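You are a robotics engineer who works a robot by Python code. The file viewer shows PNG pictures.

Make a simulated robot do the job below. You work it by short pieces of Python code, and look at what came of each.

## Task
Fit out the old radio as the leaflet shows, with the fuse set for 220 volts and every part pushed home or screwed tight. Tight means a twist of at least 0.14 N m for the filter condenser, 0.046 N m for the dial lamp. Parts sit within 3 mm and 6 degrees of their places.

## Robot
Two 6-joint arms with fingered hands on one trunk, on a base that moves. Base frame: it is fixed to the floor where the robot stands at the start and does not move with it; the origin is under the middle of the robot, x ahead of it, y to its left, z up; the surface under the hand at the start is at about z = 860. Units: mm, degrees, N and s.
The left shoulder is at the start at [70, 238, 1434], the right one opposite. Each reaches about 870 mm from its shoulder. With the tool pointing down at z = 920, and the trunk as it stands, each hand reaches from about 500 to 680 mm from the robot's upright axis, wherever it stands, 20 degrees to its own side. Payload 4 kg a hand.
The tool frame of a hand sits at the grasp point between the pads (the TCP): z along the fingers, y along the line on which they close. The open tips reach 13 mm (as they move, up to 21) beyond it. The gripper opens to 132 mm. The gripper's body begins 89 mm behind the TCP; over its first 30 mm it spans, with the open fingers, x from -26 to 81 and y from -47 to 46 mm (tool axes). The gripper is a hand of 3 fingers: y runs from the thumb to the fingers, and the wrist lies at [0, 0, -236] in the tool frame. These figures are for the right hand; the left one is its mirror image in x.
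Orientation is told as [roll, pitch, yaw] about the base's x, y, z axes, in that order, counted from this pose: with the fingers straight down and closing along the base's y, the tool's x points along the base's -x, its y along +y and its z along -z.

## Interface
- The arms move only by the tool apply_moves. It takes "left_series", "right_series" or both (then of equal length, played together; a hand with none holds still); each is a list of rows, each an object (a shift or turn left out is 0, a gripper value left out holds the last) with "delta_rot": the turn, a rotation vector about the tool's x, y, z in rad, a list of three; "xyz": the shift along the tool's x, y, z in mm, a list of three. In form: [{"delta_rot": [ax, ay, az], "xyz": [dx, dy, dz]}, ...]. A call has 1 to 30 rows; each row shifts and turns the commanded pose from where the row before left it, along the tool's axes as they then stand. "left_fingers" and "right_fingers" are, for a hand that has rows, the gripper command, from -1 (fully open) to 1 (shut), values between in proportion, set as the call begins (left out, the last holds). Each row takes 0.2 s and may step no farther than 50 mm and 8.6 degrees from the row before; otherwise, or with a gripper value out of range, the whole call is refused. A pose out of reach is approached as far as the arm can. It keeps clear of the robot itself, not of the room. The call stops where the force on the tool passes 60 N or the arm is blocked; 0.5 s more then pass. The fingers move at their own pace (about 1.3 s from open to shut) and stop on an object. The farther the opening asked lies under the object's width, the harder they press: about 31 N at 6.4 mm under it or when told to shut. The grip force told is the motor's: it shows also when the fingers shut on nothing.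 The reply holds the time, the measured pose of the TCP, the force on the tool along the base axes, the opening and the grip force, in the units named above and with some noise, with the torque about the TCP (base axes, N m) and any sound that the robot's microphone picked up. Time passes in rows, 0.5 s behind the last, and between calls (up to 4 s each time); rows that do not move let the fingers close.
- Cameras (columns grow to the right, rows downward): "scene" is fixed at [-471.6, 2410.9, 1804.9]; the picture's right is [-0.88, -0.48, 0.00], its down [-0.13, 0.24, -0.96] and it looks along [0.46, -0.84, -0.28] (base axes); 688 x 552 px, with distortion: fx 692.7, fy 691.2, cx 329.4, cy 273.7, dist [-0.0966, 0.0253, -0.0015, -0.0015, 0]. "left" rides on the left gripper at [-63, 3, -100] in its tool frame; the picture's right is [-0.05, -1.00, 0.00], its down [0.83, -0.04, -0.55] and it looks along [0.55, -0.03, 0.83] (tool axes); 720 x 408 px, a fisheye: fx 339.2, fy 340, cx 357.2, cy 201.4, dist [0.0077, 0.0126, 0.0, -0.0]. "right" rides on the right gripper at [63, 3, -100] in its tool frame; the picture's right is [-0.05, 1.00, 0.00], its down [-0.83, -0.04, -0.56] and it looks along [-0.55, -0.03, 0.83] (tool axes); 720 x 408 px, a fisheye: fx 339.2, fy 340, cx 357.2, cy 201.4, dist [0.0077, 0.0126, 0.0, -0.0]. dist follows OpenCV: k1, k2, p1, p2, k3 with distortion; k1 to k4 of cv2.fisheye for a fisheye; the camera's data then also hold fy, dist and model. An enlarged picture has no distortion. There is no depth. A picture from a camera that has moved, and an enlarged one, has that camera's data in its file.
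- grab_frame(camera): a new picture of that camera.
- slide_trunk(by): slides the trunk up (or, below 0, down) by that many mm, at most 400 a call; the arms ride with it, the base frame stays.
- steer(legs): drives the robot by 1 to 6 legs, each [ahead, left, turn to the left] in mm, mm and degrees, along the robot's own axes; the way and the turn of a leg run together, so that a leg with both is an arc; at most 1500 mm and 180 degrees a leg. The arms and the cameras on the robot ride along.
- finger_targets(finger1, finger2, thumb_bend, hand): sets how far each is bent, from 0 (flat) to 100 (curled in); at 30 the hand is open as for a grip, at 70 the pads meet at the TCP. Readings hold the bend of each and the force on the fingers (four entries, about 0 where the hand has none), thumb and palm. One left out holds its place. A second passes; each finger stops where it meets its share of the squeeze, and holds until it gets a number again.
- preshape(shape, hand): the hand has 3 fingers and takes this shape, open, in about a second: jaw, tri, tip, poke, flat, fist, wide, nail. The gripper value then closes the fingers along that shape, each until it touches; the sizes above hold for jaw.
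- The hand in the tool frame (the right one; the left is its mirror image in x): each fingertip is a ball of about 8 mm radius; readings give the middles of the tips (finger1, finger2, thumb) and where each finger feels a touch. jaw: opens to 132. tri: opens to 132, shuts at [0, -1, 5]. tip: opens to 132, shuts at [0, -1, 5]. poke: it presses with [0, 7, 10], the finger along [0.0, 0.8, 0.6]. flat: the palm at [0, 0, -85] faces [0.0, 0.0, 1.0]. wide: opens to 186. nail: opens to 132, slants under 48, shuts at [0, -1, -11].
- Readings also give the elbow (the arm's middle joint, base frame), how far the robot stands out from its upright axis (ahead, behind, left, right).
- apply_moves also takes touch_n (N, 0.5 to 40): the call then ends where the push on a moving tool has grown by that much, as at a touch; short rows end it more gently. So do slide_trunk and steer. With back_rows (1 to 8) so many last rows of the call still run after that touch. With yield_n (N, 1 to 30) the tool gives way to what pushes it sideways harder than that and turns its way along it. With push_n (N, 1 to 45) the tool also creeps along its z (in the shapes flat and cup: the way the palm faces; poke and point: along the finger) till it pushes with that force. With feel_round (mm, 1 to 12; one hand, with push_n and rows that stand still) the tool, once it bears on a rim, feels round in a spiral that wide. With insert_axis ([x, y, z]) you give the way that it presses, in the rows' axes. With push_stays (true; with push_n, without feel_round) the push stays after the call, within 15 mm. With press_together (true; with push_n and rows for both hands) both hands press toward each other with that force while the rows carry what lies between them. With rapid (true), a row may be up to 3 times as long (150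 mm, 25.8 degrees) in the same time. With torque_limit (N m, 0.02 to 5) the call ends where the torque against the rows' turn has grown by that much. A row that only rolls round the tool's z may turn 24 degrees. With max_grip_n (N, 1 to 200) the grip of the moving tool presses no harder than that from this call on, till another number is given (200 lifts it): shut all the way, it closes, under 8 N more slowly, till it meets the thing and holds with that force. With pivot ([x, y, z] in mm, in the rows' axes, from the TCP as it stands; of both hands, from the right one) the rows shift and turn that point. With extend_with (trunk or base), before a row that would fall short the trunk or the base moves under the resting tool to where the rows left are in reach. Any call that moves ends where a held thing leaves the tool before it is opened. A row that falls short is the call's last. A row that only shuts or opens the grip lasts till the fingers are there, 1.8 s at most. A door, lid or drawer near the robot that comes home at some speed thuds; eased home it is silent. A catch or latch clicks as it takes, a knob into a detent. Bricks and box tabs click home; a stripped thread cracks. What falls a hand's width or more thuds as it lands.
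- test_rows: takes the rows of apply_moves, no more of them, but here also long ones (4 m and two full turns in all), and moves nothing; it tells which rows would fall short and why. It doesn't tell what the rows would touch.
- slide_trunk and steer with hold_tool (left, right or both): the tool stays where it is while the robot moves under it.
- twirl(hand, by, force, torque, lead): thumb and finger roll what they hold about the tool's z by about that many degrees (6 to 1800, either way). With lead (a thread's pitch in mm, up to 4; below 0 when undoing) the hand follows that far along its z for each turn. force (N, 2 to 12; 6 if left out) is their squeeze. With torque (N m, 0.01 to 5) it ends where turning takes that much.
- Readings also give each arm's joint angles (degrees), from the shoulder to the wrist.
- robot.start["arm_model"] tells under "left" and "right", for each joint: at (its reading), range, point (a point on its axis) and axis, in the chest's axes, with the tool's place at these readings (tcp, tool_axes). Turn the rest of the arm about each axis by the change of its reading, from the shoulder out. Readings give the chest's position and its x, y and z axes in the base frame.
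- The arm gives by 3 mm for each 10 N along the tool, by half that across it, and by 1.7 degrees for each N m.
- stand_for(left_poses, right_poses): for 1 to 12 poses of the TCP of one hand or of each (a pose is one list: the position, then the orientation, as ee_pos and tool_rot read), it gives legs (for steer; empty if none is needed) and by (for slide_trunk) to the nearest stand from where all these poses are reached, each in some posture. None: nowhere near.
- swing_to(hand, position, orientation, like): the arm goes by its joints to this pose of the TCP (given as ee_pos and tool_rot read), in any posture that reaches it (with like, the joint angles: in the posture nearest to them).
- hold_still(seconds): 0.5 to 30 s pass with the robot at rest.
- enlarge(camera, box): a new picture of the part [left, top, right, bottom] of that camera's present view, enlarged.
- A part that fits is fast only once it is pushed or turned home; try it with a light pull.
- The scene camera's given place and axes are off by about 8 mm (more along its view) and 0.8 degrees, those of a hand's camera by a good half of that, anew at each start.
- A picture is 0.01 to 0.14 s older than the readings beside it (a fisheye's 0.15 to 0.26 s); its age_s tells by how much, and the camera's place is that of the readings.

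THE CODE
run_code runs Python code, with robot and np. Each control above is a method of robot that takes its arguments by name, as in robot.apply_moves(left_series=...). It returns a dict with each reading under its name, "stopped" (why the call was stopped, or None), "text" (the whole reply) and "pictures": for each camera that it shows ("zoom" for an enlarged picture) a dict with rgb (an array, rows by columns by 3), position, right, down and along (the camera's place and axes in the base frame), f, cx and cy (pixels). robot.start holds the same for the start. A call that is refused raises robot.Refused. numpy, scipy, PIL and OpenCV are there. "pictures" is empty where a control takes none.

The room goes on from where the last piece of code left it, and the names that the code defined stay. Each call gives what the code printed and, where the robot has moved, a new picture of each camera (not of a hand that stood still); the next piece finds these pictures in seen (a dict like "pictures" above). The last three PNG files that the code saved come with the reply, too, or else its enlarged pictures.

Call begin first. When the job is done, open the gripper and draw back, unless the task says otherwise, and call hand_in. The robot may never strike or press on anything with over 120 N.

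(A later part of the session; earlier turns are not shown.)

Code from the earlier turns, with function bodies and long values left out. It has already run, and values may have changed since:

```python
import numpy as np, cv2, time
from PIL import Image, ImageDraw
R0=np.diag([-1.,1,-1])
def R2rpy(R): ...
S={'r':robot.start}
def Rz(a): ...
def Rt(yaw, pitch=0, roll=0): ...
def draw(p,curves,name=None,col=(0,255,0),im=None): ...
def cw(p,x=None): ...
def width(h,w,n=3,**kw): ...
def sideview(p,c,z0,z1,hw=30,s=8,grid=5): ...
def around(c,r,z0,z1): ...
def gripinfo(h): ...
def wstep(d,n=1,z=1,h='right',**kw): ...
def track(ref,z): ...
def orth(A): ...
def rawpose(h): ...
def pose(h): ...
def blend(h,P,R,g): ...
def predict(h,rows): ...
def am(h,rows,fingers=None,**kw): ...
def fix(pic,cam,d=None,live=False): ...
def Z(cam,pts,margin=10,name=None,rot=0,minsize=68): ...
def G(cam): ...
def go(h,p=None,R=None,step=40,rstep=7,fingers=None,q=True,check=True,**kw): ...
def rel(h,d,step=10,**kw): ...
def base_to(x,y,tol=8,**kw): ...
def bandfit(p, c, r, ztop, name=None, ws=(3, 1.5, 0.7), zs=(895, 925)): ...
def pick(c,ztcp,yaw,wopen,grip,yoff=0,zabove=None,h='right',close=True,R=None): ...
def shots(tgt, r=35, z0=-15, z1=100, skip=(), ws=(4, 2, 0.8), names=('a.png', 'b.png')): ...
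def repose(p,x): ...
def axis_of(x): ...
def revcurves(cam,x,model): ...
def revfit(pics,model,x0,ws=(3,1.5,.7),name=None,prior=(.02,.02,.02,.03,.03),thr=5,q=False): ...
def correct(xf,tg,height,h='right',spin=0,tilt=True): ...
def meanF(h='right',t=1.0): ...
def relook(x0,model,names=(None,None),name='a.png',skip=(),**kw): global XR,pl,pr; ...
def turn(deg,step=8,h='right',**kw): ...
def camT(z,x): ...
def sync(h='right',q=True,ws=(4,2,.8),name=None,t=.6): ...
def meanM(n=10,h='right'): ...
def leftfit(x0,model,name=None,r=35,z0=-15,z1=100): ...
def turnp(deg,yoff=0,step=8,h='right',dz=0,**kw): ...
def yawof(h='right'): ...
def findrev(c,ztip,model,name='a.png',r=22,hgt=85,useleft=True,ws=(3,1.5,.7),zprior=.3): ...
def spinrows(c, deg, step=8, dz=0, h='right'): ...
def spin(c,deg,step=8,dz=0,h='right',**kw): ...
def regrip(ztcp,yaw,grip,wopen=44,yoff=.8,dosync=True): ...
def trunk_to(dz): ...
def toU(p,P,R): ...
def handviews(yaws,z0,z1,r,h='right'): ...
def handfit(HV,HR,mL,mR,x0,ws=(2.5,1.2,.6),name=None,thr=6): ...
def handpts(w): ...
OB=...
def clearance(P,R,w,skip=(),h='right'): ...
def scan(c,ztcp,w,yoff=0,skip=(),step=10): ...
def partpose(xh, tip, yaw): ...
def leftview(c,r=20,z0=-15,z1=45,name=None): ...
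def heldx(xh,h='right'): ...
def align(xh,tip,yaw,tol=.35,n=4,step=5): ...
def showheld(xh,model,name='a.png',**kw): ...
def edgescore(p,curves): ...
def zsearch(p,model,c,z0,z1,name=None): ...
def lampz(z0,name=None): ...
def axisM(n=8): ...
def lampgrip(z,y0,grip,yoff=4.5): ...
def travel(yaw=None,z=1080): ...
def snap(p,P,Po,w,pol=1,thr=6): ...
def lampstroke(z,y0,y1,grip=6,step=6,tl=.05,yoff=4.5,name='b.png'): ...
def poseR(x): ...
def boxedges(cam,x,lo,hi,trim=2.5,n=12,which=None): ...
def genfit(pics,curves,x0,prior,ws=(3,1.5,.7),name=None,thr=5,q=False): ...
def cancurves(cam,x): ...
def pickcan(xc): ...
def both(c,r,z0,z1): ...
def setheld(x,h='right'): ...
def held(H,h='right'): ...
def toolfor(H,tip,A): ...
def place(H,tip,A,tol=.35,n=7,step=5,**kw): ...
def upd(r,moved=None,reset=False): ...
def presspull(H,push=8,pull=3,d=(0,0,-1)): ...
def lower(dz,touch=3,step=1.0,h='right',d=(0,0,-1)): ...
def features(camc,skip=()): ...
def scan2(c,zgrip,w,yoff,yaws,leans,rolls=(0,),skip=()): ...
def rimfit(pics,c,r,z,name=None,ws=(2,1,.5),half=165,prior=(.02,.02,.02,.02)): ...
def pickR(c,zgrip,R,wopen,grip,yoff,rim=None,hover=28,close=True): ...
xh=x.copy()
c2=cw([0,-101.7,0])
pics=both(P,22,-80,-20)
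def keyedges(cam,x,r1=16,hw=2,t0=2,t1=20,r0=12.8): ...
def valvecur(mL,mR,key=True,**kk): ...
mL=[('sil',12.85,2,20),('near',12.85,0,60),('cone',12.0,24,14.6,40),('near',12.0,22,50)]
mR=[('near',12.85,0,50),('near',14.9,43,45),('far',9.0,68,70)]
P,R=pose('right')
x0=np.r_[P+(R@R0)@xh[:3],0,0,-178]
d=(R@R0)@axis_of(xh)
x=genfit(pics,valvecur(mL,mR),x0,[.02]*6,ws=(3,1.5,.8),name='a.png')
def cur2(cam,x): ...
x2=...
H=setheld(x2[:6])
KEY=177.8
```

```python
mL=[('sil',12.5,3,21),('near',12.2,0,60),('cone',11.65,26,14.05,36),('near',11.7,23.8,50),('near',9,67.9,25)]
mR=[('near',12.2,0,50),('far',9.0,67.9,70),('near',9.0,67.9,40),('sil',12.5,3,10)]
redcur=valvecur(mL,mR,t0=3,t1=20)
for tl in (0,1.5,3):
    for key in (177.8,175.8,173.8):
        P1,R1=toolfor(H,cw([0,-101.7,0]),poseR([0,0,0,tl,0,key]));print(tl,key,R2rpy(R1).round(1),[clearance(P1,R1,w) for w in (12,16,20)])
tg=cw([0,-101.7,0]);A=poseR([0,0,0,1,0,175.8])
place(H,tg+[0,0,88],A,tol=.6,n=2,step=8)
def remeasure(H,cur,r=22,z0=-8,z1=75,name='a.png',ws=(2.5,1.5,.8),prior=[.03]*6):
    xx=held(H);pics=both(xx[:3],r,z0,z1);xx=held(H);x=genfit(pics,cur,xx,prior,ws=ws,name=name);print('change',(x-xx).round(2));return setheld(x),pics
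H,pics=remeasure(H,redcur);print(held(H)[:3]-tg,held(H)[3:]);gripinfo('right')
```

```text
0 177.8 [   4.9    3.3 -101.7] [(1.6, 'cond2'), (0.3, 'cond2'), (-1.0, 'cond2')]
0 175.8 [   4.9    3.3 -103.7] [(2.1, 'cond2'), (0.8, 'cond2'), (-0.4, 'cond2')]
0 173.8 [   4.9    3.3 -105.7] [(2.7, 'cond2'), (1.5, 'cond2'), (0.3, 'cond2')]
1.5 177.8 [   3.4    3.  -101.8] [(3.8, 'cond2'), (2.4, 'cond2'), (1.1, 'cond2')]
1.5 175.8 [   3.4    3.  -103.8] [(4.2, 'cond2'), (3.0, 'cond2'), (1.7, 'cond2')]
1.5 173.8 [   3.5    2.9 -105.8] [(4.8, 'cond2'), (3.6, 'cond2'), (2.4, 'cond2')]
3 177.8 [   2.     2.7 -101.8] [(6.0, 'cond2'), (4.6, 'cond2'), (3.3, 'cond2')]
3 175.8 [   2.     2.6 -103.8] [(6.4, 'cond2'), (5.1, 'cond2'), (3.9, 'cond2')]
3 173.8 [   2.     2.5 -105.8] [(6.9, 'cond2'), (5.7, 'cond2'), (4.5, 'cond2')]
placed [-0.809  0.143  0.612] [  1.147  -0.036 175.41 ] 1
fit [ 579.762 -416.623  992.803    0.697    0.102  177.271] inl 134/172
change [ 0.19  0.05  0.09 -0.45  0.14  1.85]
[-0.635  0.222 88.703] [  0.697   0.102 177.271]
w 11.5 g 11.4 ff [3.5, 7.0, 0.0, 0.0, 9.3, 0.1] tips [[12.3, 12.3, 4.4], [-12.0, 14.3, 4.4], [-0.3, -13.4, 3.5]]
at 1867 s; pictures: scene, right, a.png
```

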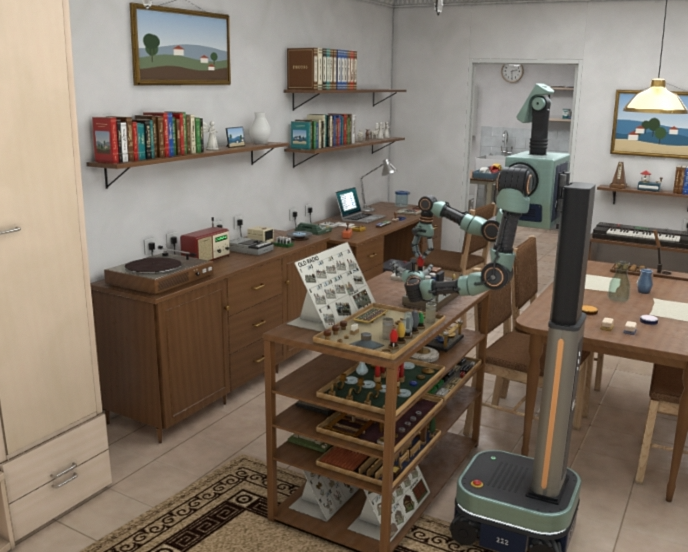

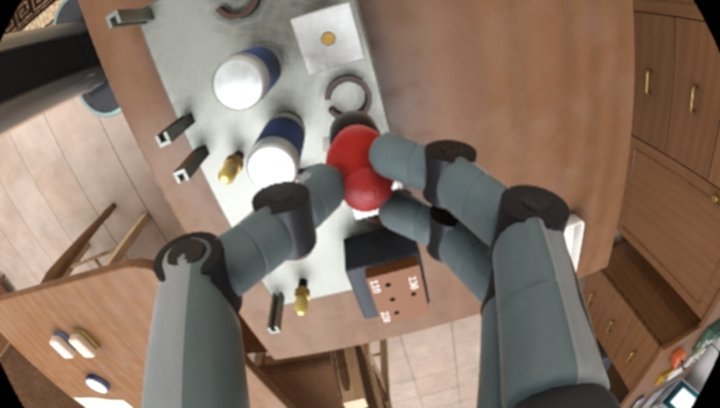

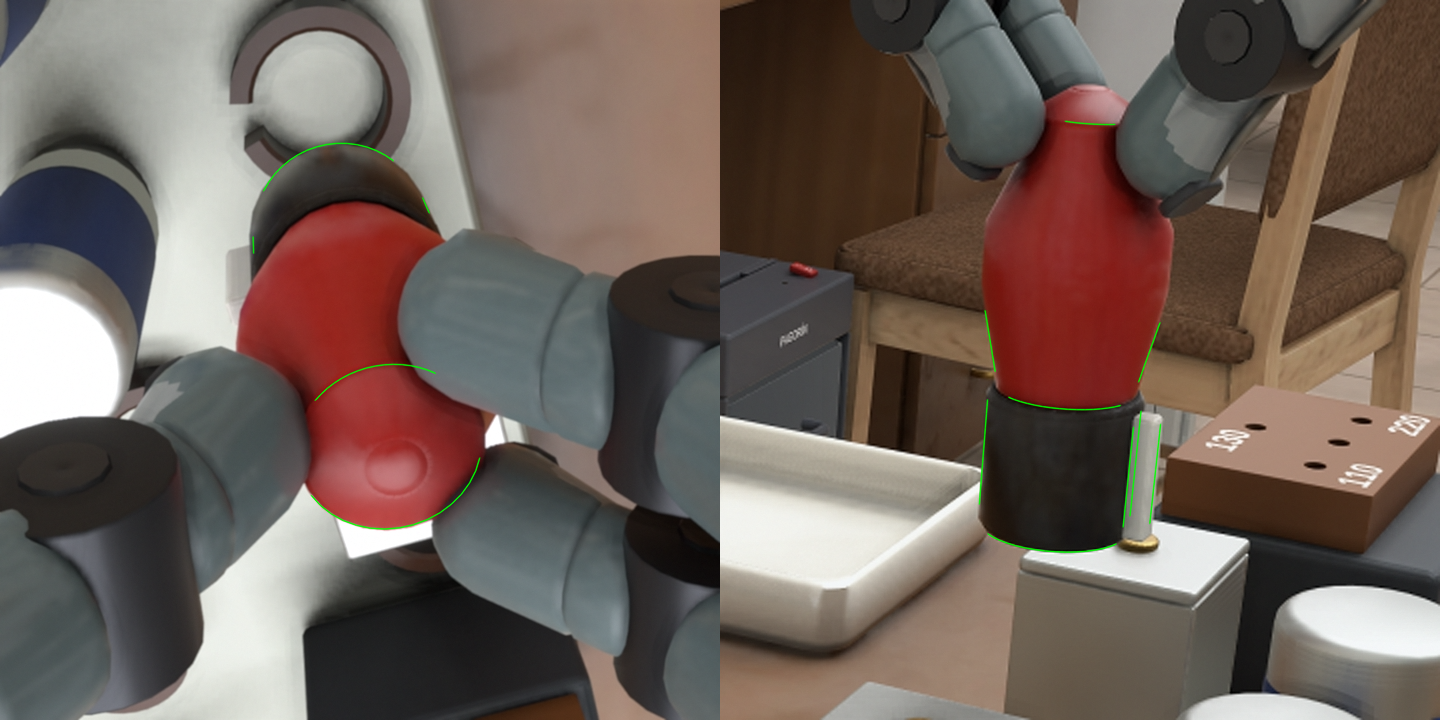

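```python
A=poseR([0,0,0,1,0,176.5])
place(H,tg+[0,0,40],A,tol=1,n=1,step=6,touch_n=3)
place(H,tg+[0,0,14.5],A,tol=.3,n=4,step=3,touch_n=2)
def ribwire(x,r0=12.5,r1=15.8,hw=2,t0=1,t1=22.5):
    A=poseR(x);a=x[:3];out=[]
    for t in (t0,t1): out.append(np.array([a+A@[r,s,t] for r,s in ((r0,-hw),(r1,-hw),(r1,hw),(r0,hw))]))
    for s in (-hw,hw): out.append(np.array([a+A@[r1,s,t] for t in (t0,t1)]))
    return out
x=held(H);p=Z('right',around(tg,22,tg[2]+5,tg[2]+30),0)
im=draw(p,ribwire(x)+[P for P,Po in redcur(p['position'],x)])
Image.fromarray(np.hstack([p['rgb'],im])).save('a.png');print(meanF());gripinfo('right')
```

```text
placed [ 1.17  -1.145 -0.06 ] [  0.785   0.024 176.711] 0
placed [-0.137  0.51  -0.228] [  1.301   0.196 176.674] 3
[-0.1  -0.04 -0.55]
w 12.4 g 11.7 ff [3.9, 7.4, 0.1, 0.0, 9.5, 0.0] tips [[11.4, 12.0, 5.2], [-12.4, 13.8, 4.1], [-0.3, -13.4, 3.5]]
at 1877 s; pictures: scene, right, a.png
```

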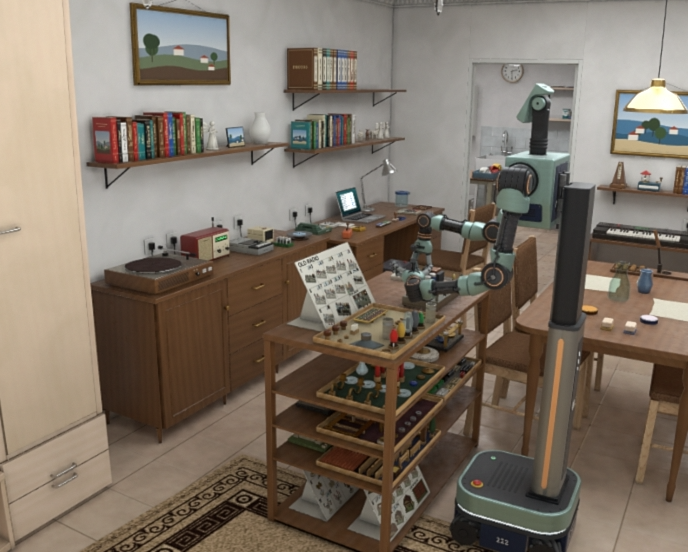

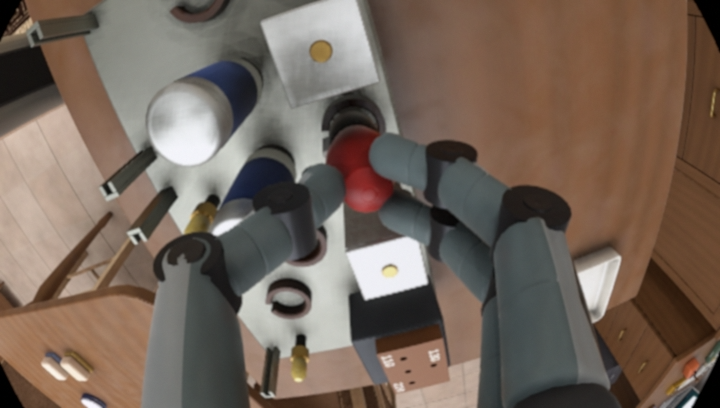

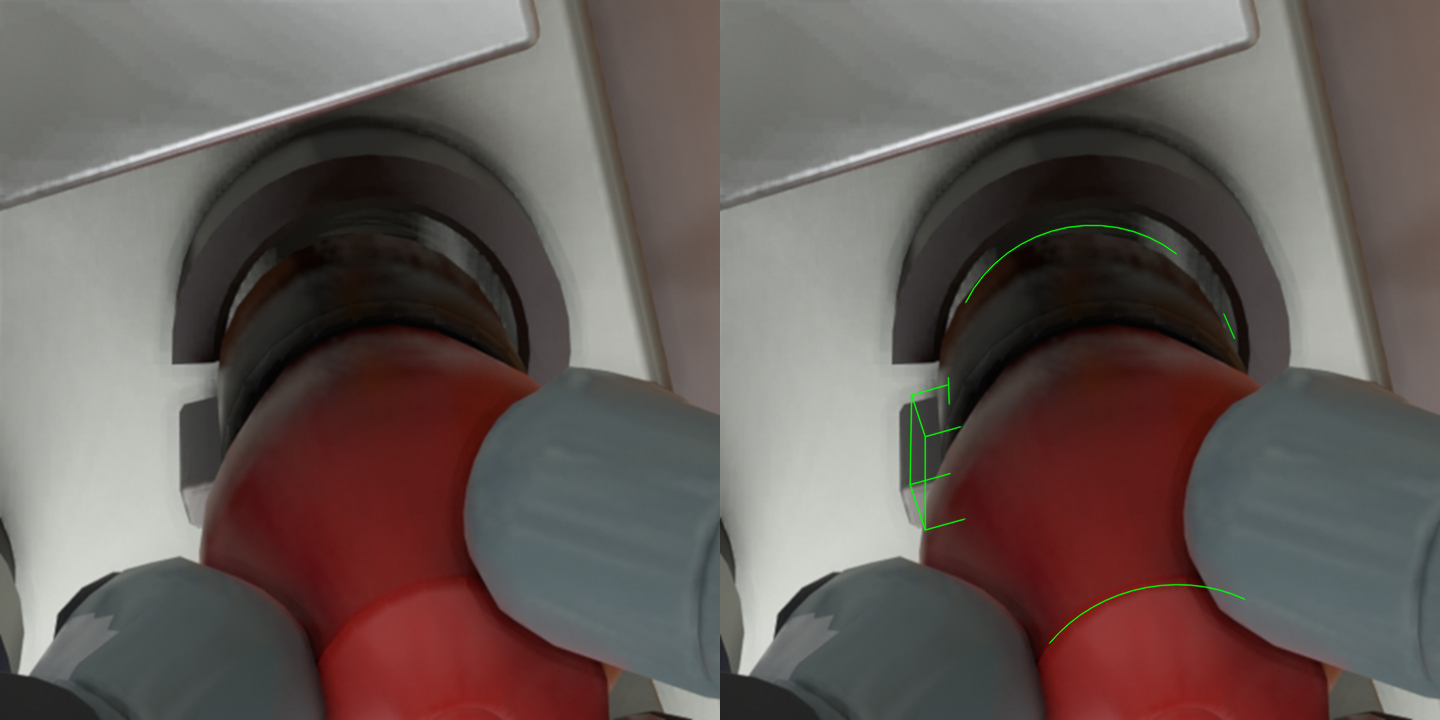

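```python
def refitR(H,cur,name='a.png',prior=(.1,.1,3,.3,.3,3),z1=75):
    sync();xx=held(H);p=Z('right',around(xx[:3],20,xx[2]-3,xx[2]+z1),0)
    x=genfit([p],cur,xx,prior,ws=(1.8,1,.6),name=None,thr=3);print('change',(x-xx).round(2))
    if name: Image.fromarray(np.hstack([p['rgb'],draw(p,ribwire(x)+[P for P,Po in cur(p['position'],x)])])).save(name)
    return setheld(x)
H=refitR(H,redcur);print(held(H)[:3]-tg,held(H)[3:])
```

```text
fit [ 581.818 -415.754  918.442    0.142   -0.63   176.675] inl 45/53
change [ 1.51  0.63  0.   -1.15 -0.84  0.  ]
[ 1.421  1.091 14.342] [  0.142  -0.63  176.675]
at 1878 s; pictures: scene, a.png
```

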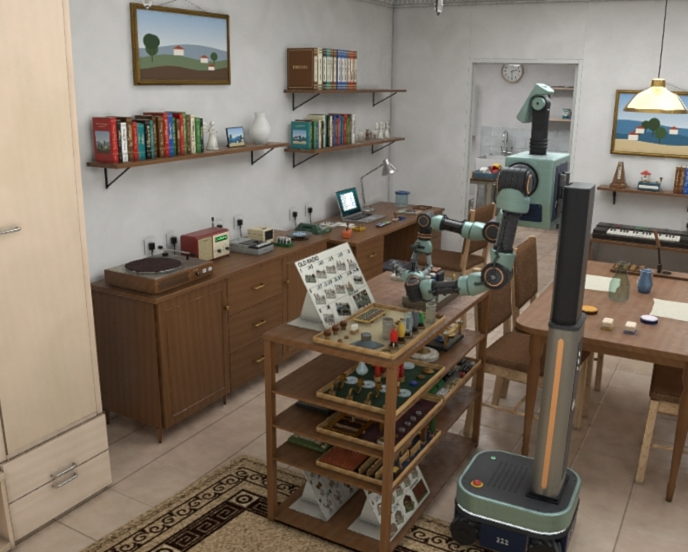

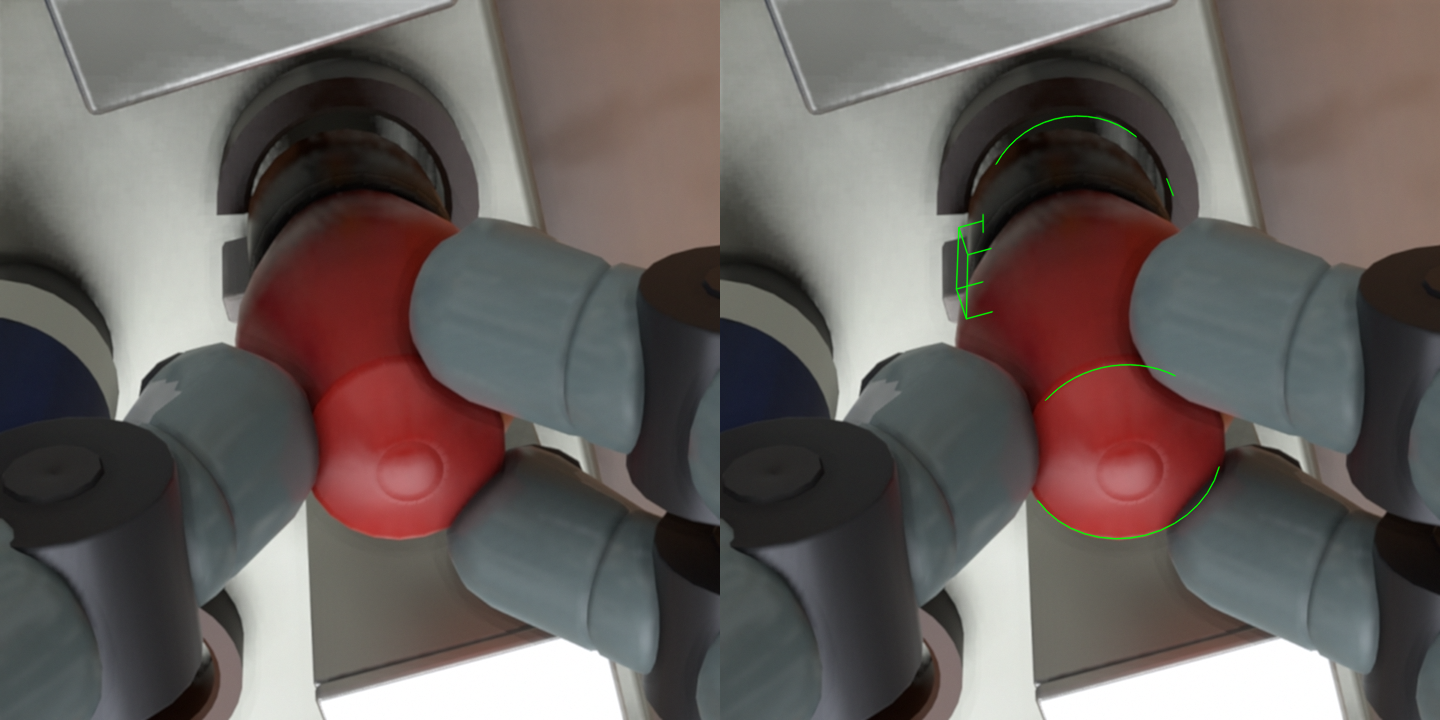

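```python
xe=np.array([579.762,-416.623,992.803,0.697,0.102,177.271])
def ribR(x,r1,t0=3,t1=20,hw=2,sd=-1):
    A=poseR(x);P=x[:3]+np.array([A@[r1,sd*hw,t] for t in np.linspace(t0,t1,14)]);return (P,P+A[:,0])
def c3(cam,y): return revcurves(cam,xe[:5],[('near',y[0],y[1],50)])+[ribR(xe,y[2])]
y=genfit([pics[0]],c3,[14.2,35,16],[.3,.05,.1],ws=(2,1,.6),name='b.png',thr=3)
def redR(cam,x): return revcurves(cam,x[:5],[('near',y[0],y[1],50),('far',9.0,67.9,70),('near',9.0,67.9,40)])+[ribR(x,y[2])]
xx=held(H);xx[:2]-=[2.3,1.0];xx[3:5]+=[1.8,1.0];H=setheld(xx)
H=refitR(H,redR);print(held(H)[:3]-tg,held(H)[3:])
```

```text
fit [13.762 33.212 16.371] inl 21/30
fit [ 579.618 -416.818  918.444    2.093    0.31   176.671] inl 44/57
change [ 0.09 -0.06  0.    0.15 -0.07 -0.  ]
[-0.78   0.027 14.344] [  2.093   0.31  176.671]
at 1878 s; pictures: scene, b.png, a.png
```

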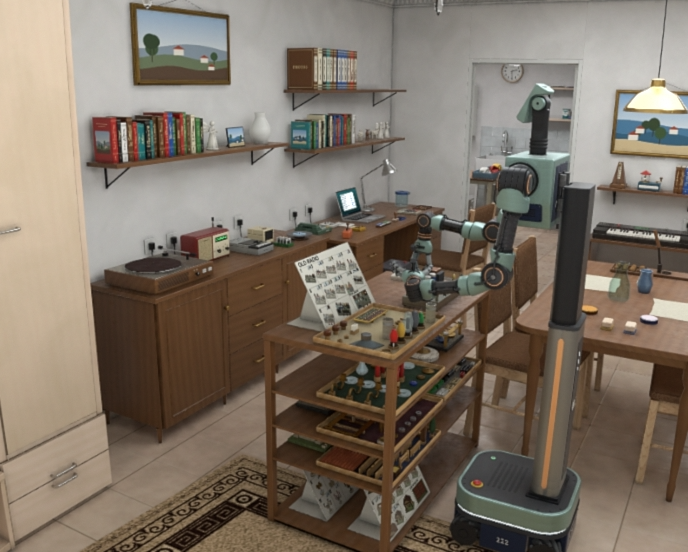

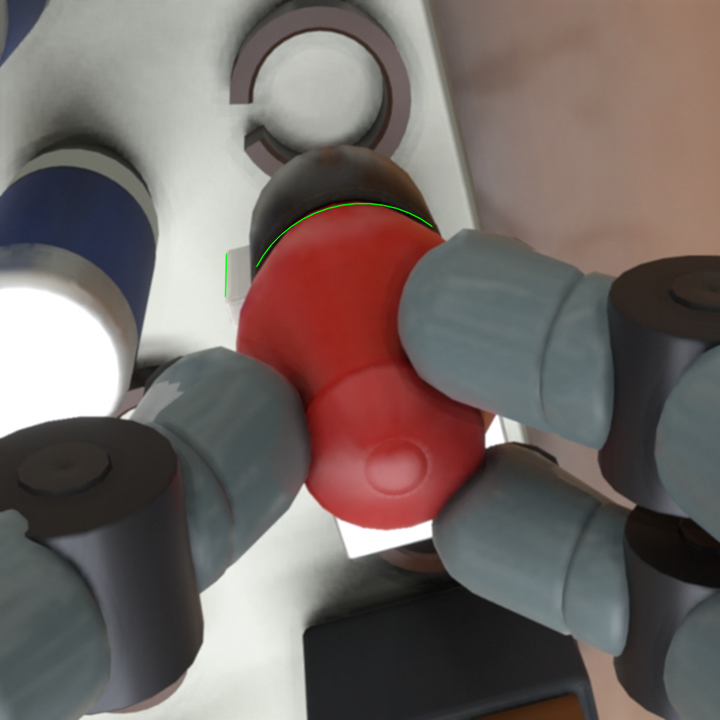

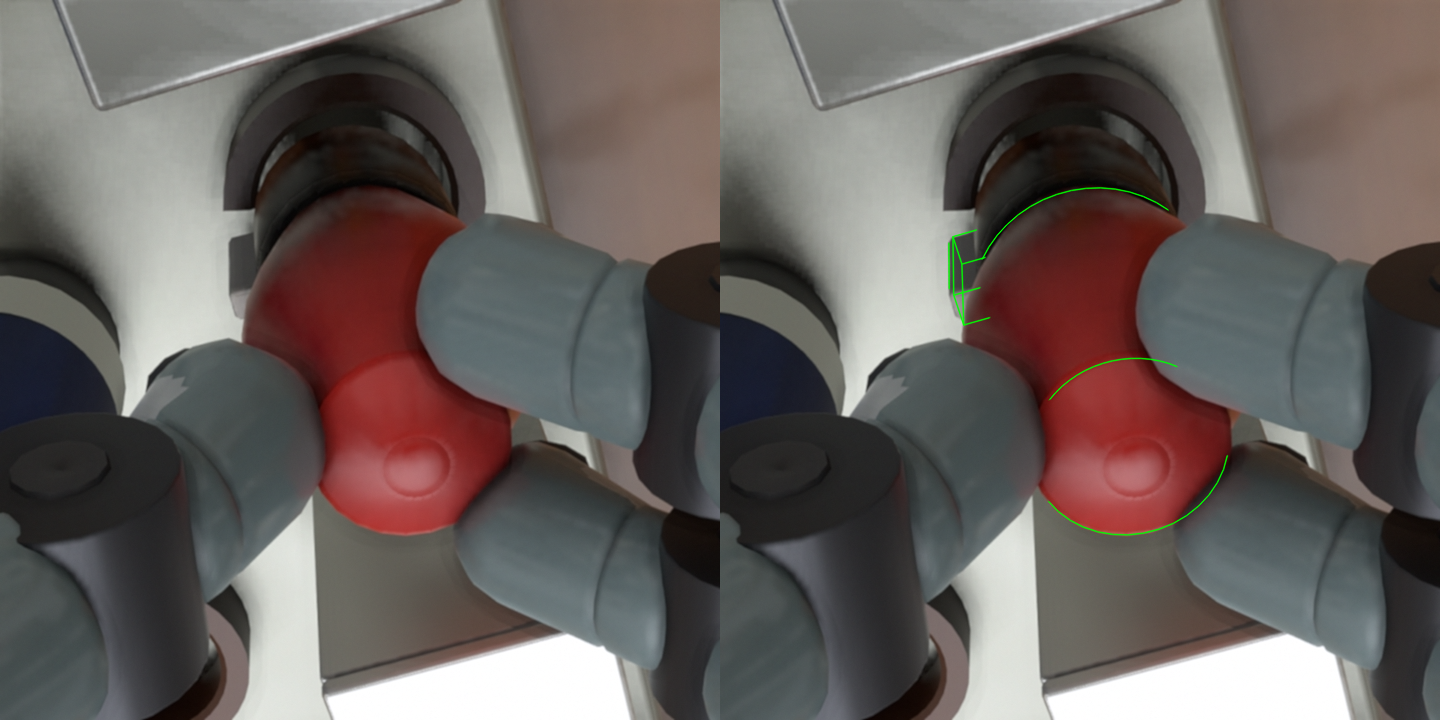

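```python
A=poseR([0,0,0,1.5,0,177])
place(H,tg+[0,0,13.5],A,tol=.3,n=3,step=3,touch_n=2)
r=lower(9,2.5,.75);sync();print(held(H)[:3]-tg,meanF());gripinfo('right')
H=refitR(H,redR);print(held(H)[:3]-tg,held(H)[3:])
```

```text
placed [-0.146 -0.627 -0.147] [  1.478  -0.184 176.612] 2
moved [-1.4 -0.  -2.8] F [-0.2, 0.0, -1.9] stop stopped in row 11 (right hand): the force on the tool change
[ 0.206 -0.135  8.927] [ 0.16  0.13 -0.4 ]
w 12.7 g 12.0 ff [4.1, 7.3, 0.1, 0.0, 9.4, 0.0] tips [[11.4, 12.0, 5.2], [-12.4, 13.8, 4.1], [-0.3, -13.4, 3.5]]
fit [ 580.267 -417.124  913.054    1.939   -0.256  176.605] inl 45/55
change [-0.41 -0.04 -0.    0.46 -0.05 -0.  ]
[-0.13  -0.279  8.954] [  1.939  -0.256 176.605]
at 1887 s; pictures: scene, right, a.png
```

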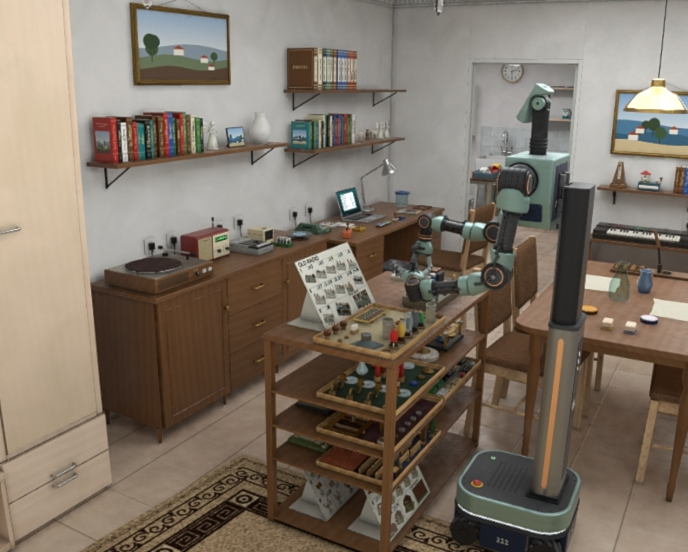

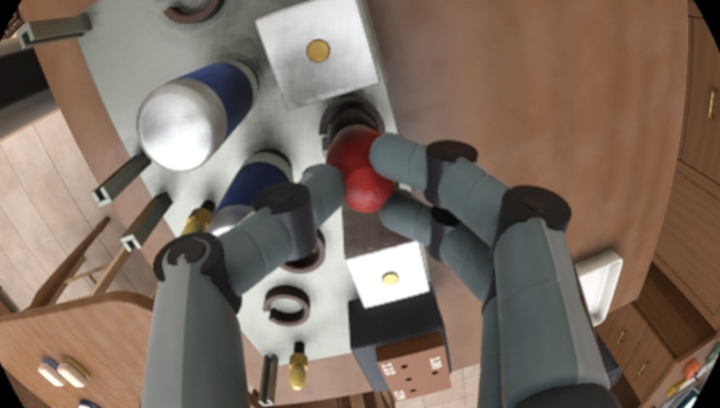

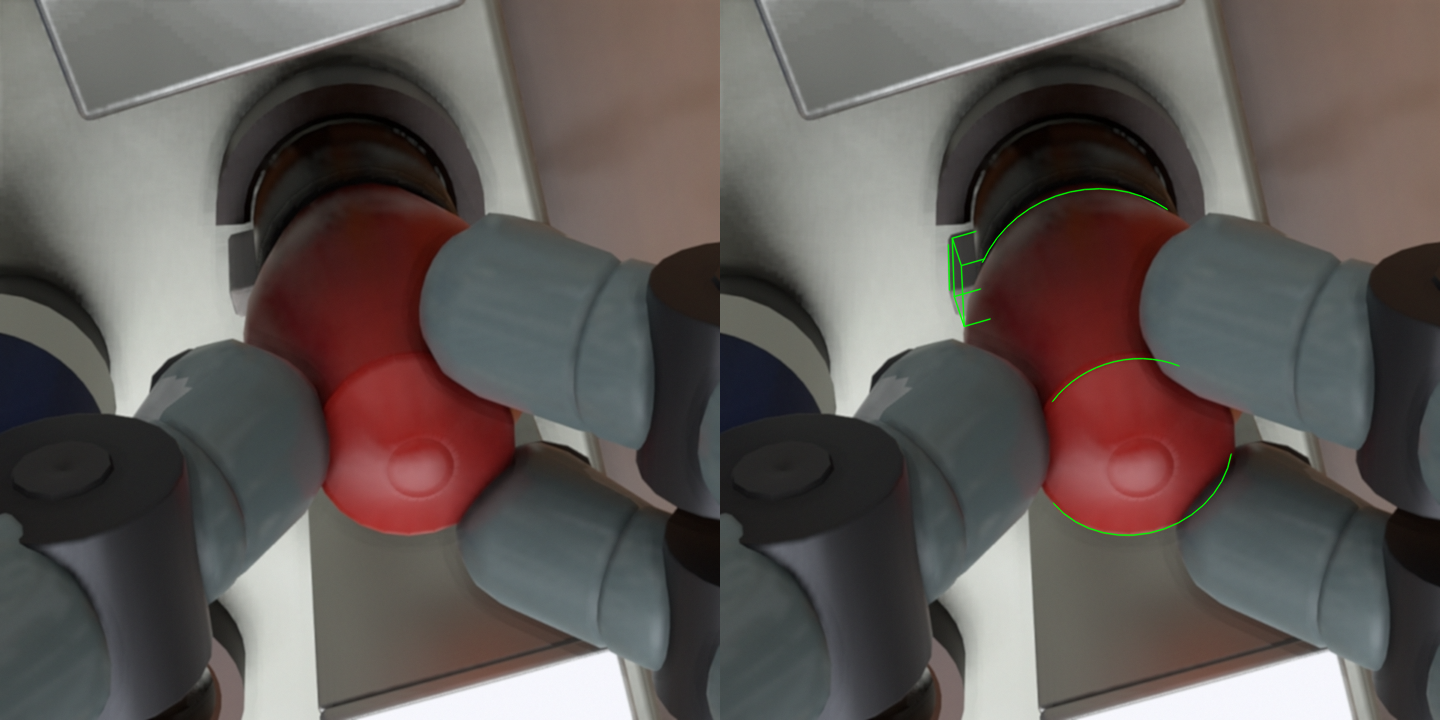

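```python
r=lower(10,7,.6);sync();print(held(H)[:3]-tg,meanF());gripinfo('right')
p=Z('right',around(tg,22,tg[2],tg[2]+70),0,'a.png')
```

```text
moved [ 0.3  1.1 -2. ] F [0.0, -0.2, 0.8] stop stopped in row 15 (right hand): the force on the tool change
[0.375 0.604 6.036] [ 0.21  1.22 -0.35]
w 13.3 g 12.2 ff [4.1, 7.5, 0.1, 0.1, 9.5, 0.0] tips [[11.4, 12.0, 5.2], [-11.7, 15.8, 4.3], [0.3, -13.3, 2.9]]
at 1892 s; pictures: scene, a.png
```

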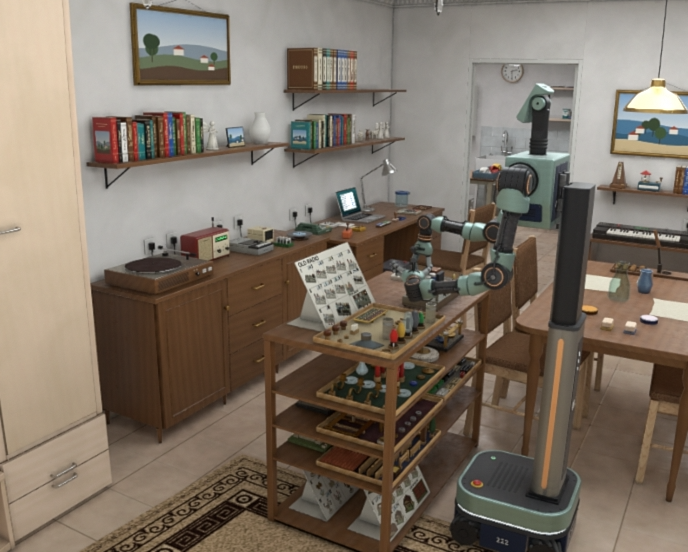

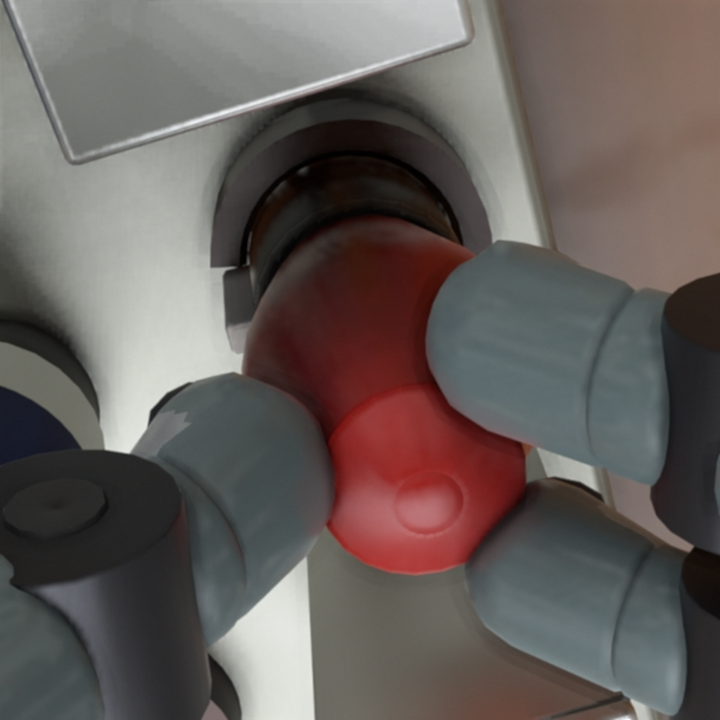

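```python
def creep(n,step=1.,fmax=12,d=(0,0,-1),h='right',H=None,tg=None):
    d=np.array(d,float)
    for i in range(n):
        rel(h,d*step,check=False);F=meanF(t=.5)
        r=S['r'];print(i,F.round(1),'z',(rawpose(h)[0]@-d).round(1),r[h+'_fingertips'])
        if -F@d>fmax: break
creep(8,1,10)
sync();print(held(H)[:3]-tg)
pics=both(tg,22,0,85)
Image.fromarray(np.hstack([draw(p,[P for P,Po in (redcur if i else redR)(p['position'],held(H))]) for i,p in enumerate(pics)])).save('a.png')
```

```text
0 [0.2 0.  4.4] z 982.7 [[11.4, 12.0, 5.2], [-12.3, 13.8, 5.7], [0.3, -13.9, 3.7]]
1 [0.2 0.  5.5] z 982.6 [[11.4, 12.0, 5.2], [-12.3, 13.8, 5.7], [0.3, -13.9, 3.7]]
2 [-0.   0.6  5.4] z 982.6 [[11.4, 12.0, 5.2], [-12.3, 13.8, 5.7], [0.3, -13.9, 3.7]]
3 [-0.1  0.6  6.7] z 982.6 [[11.4, 12.0, 5.2], [-12.3, 13.8, 5.7], [0.3, -13.9, 3.7]]
4 [0.4 0.2 8.6] z 981.2 [[11.4, 12.0, 5.2], [-12.2, 14.0, 3.5], [-0.2, -14.6, 3.6]]
5 [ 0.7  0.2 10.1] z 980.9 [[11.4, 12.0, 5.2], [-12.2, 14.0, 3.5], [-0.2, -14.6, 3.6]]
[ 1.002 -0.253  4.85 ]
at 1901 s; pictures: scene, a.png
```

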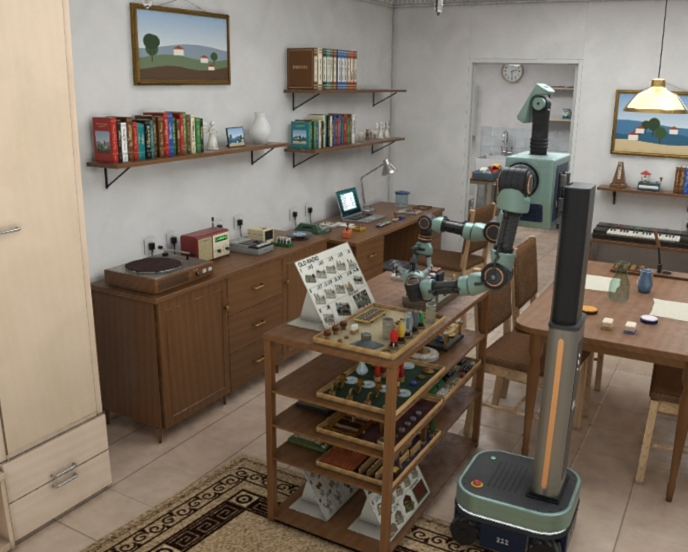

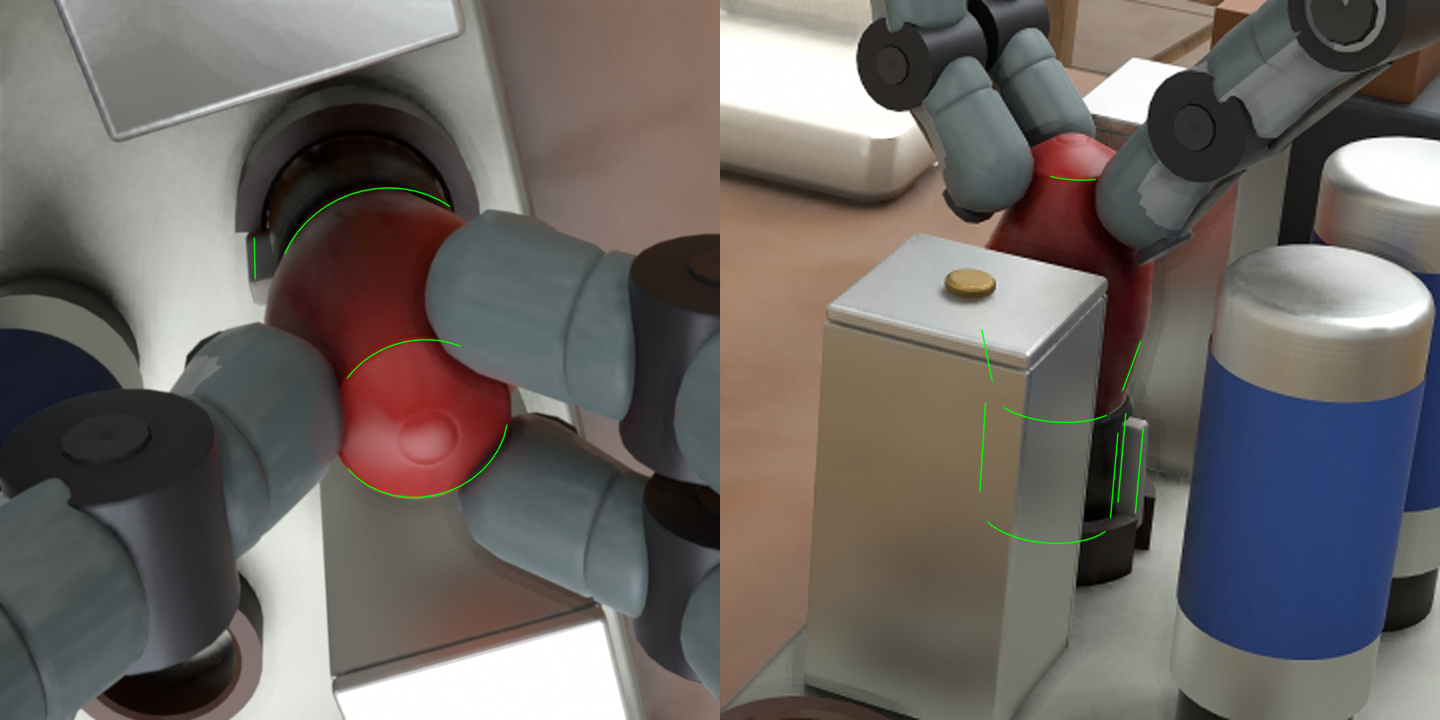

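```python
creep(8,1,15.5)
sync();print(held(H)[:3]-tg)
pics=both(tg,22,0,85)
Image.fromarray(np.hstack([draw(p,[P for P,Po in (redcur if i else redR)(p['position'],held(H))]) for i,p in enumerate(pics)])).save('a.png')
```

```text
0 [ 0.8  0.6 10.2] z 980.7 [[11.4, 12.0, 5.2], [-12.2, 14.0, 3.5], [-0.2, -13.6, 3.1]]
1 [ 0.6 -0.  11.3] z 980.9 [[11.4, 12.0, 5.2], [-12.2, 14.0, 3.5], [-0.2, -13.6, 3.1]]
2 [ 1.   0.4 10.9] z 980.6 [[11.4, 12.0, 5.2], [-12.0, 15.1, 4.1], [-0.2, -13.6, 3.1]]
3 [ 1.2  0.6 12.7] z 979.6 [[11.4, 12.0, 5.2], [-12.0, 15.1, 4.1], [-0.2, -13.6, 3.1]]
4 [ 0.9  0.4 13.3] z 979.4 [[11.4, 12.0, 5.2], [-12.0, 15.1, 4.1], [-0.2, -13.6, 3.1]]
5 [ 0.8  0.4 14.4] z 979.1 [[11.4, 12.0, 5.2], [-12.0, 15.1, 4.1], [-0.2, -13.6, 3.1]]
   ** t=1908.5 heard: snap
6 [ 1.2  0.3 11.6] z 976.1 [[12.6, 12.3, 3.7], [-12.0, 15.1, 4.1], [-0.2, -13.6, 3.1]]
7 [ 0.5  0.1 13.4] z 975.9 [[12.6, 12.3, 3.7], [-12.0, 15.1, 4.1], [-0.2, -13.6, 3.1]]
[ 1.666 -0.617 -0.296]
at 1911 s; pictures: scene, right, a.png
```

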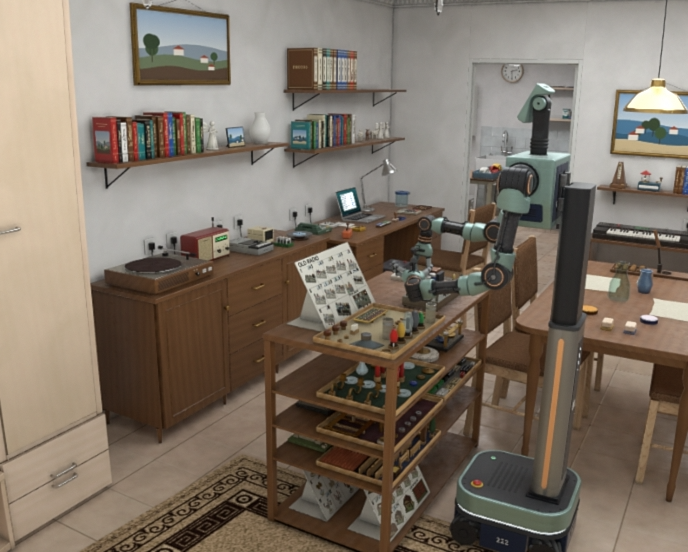

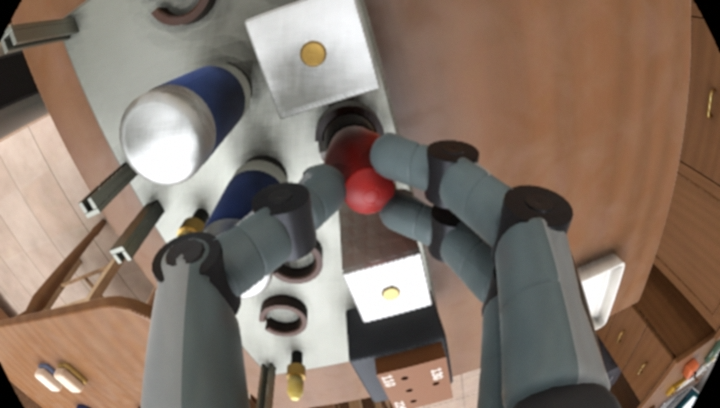

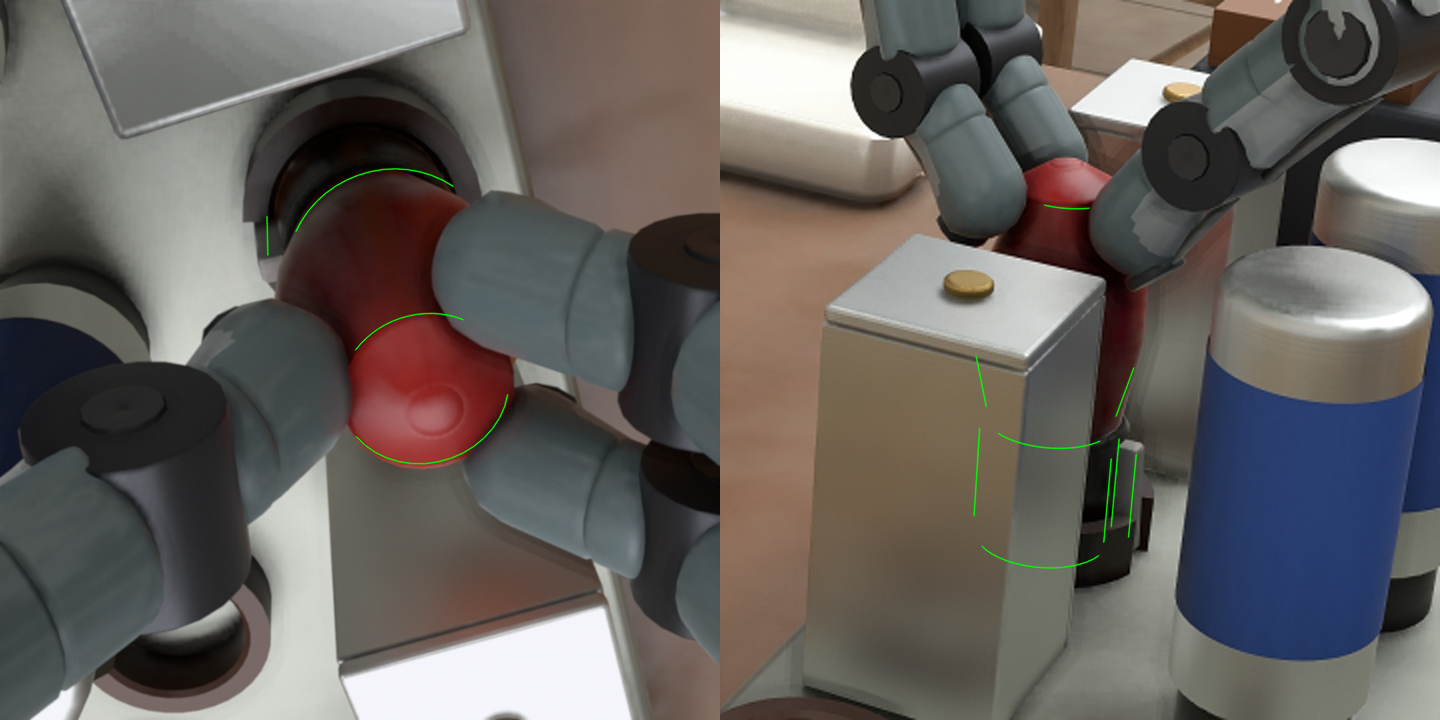

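```python
def easeoff(h='right',d=(0,0,-1),step=1.5,n=14,pull=None):
    d=np.array(d,float)
    for i in range(n):
        F=meanF(t=.5);f=-F@d
        if f<(1.0 if pull is None else -pull): break
        rel(h,-d*(step if f>2 else .7),check=False)
    print('eased',i,F.round(1));return F
easeoff(pull=2.5,n=18)
sync();print(held(H)[:3]-tg);gripinfo('right')
pl=leftview(tg,22,0,85);Image.fromarray(draw(pl,[P for P,Po in redcur(pl['position'],np.r_[tg,0,0,177.8])])).save('a.png')
```

```text
right pos [578.7, -414.0, 987.2] rot [3.7, 3.5, -104.9] F [-0.4, -0.3, 0.5] M [0.01, -0.01, -0.01] w 7.1 g 7.8 stop: stopped in row 3 (right hand): the held thing left the tool; the commanded pose is now the measured one
   >> right joints allow a turn about the tool's z of: [160.0, -180.0] | stopped in row 3 (right hand): the held thing left the tool; the commanded pose is now the measured one
right pos [578.2, -413.9, 990.5] rot [3.7, 3.5, -104.9] F [0.1, -0.1, 0.5] M [0.0, 0.0, 0.01] w 0.0 g 8.1 stop: stopped in row 3 (right hand): the held thing left the tool; the commanded pose is now the measured one
   >> right joints allow a turn about the tool's z of: [160.0, -180.0] | stopped in row 3 (right hand): the held thing left the tool; the commanded pose is now the measured one
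eased 17 [ 0.1 -0.8  3.3]
[-0.395  0.878 14.039]
w 0.0 g 12.4 ff [0.1, 0.0, 0.0, 0.0, 0.0, 0.1] tips [[11.9, 3.2, 4.2], [-12.0, 3.2, 3.9], [0.4, -3.3, 2.2]]
at 1937 s; pictures: scene, right, a.png
```

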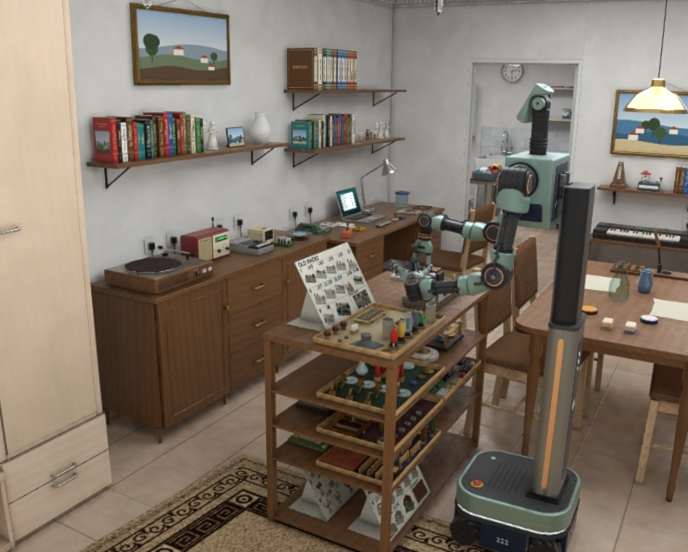

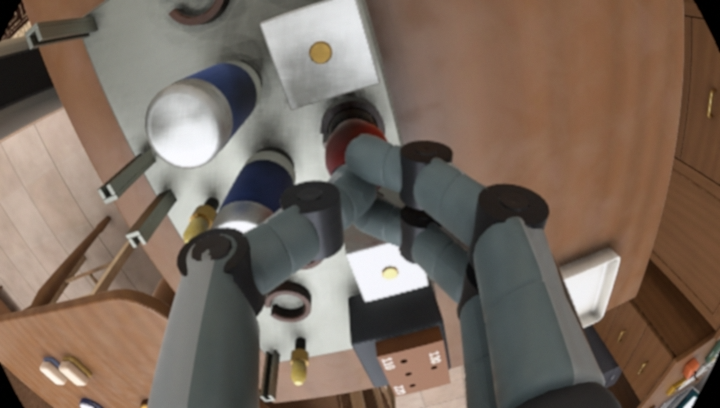

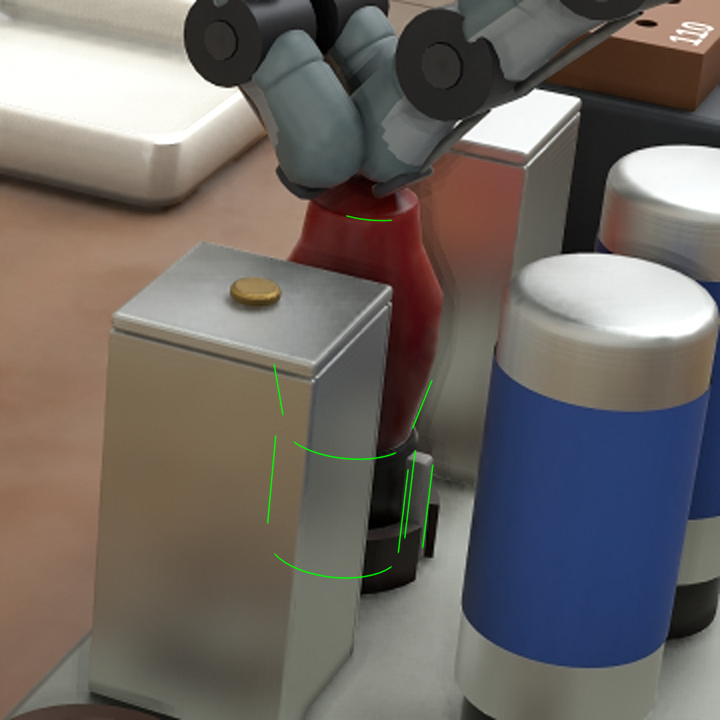

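```python
rel('right',[0,0,25],5);width('right',40,5)
go('right',[tg[0],tg[1],1040],Rt(-104,0))
pics=both(tg,22,0,80)
def finalcur(cam,x):
    left=np.hypot(*(cam-x[:3])[:2])>120
    if left: return revcurves(cam,x[:5],[('near',9,67.9,50),('cone',10.3,60,9.1,67)])+keyedges(cam,x,t0=13,t1=21)[:1]
    return revcurves(cam,x[:5],[('far',9.0,67.9,170),('near',y[0],y[1],50)])+[ribR(x,y[2],12,21)]
x=genfit(pics,finalcur,np.r_[tg,0,0,177.8],[1,1,.05,.1,.1,.05],ws=(2,1,.6),name='a.png',thr=3);print(x[:3]-tg)
OB['red2']=('cyl',0,-101.7,15,73)
```

```text
fit [ 580.3   -416.953  905.039    0.709    0.782  174.655] inl 72/98
[-0.097 -0.108  0.939]
at 1942 s; pictures: scene, right, a.png
```

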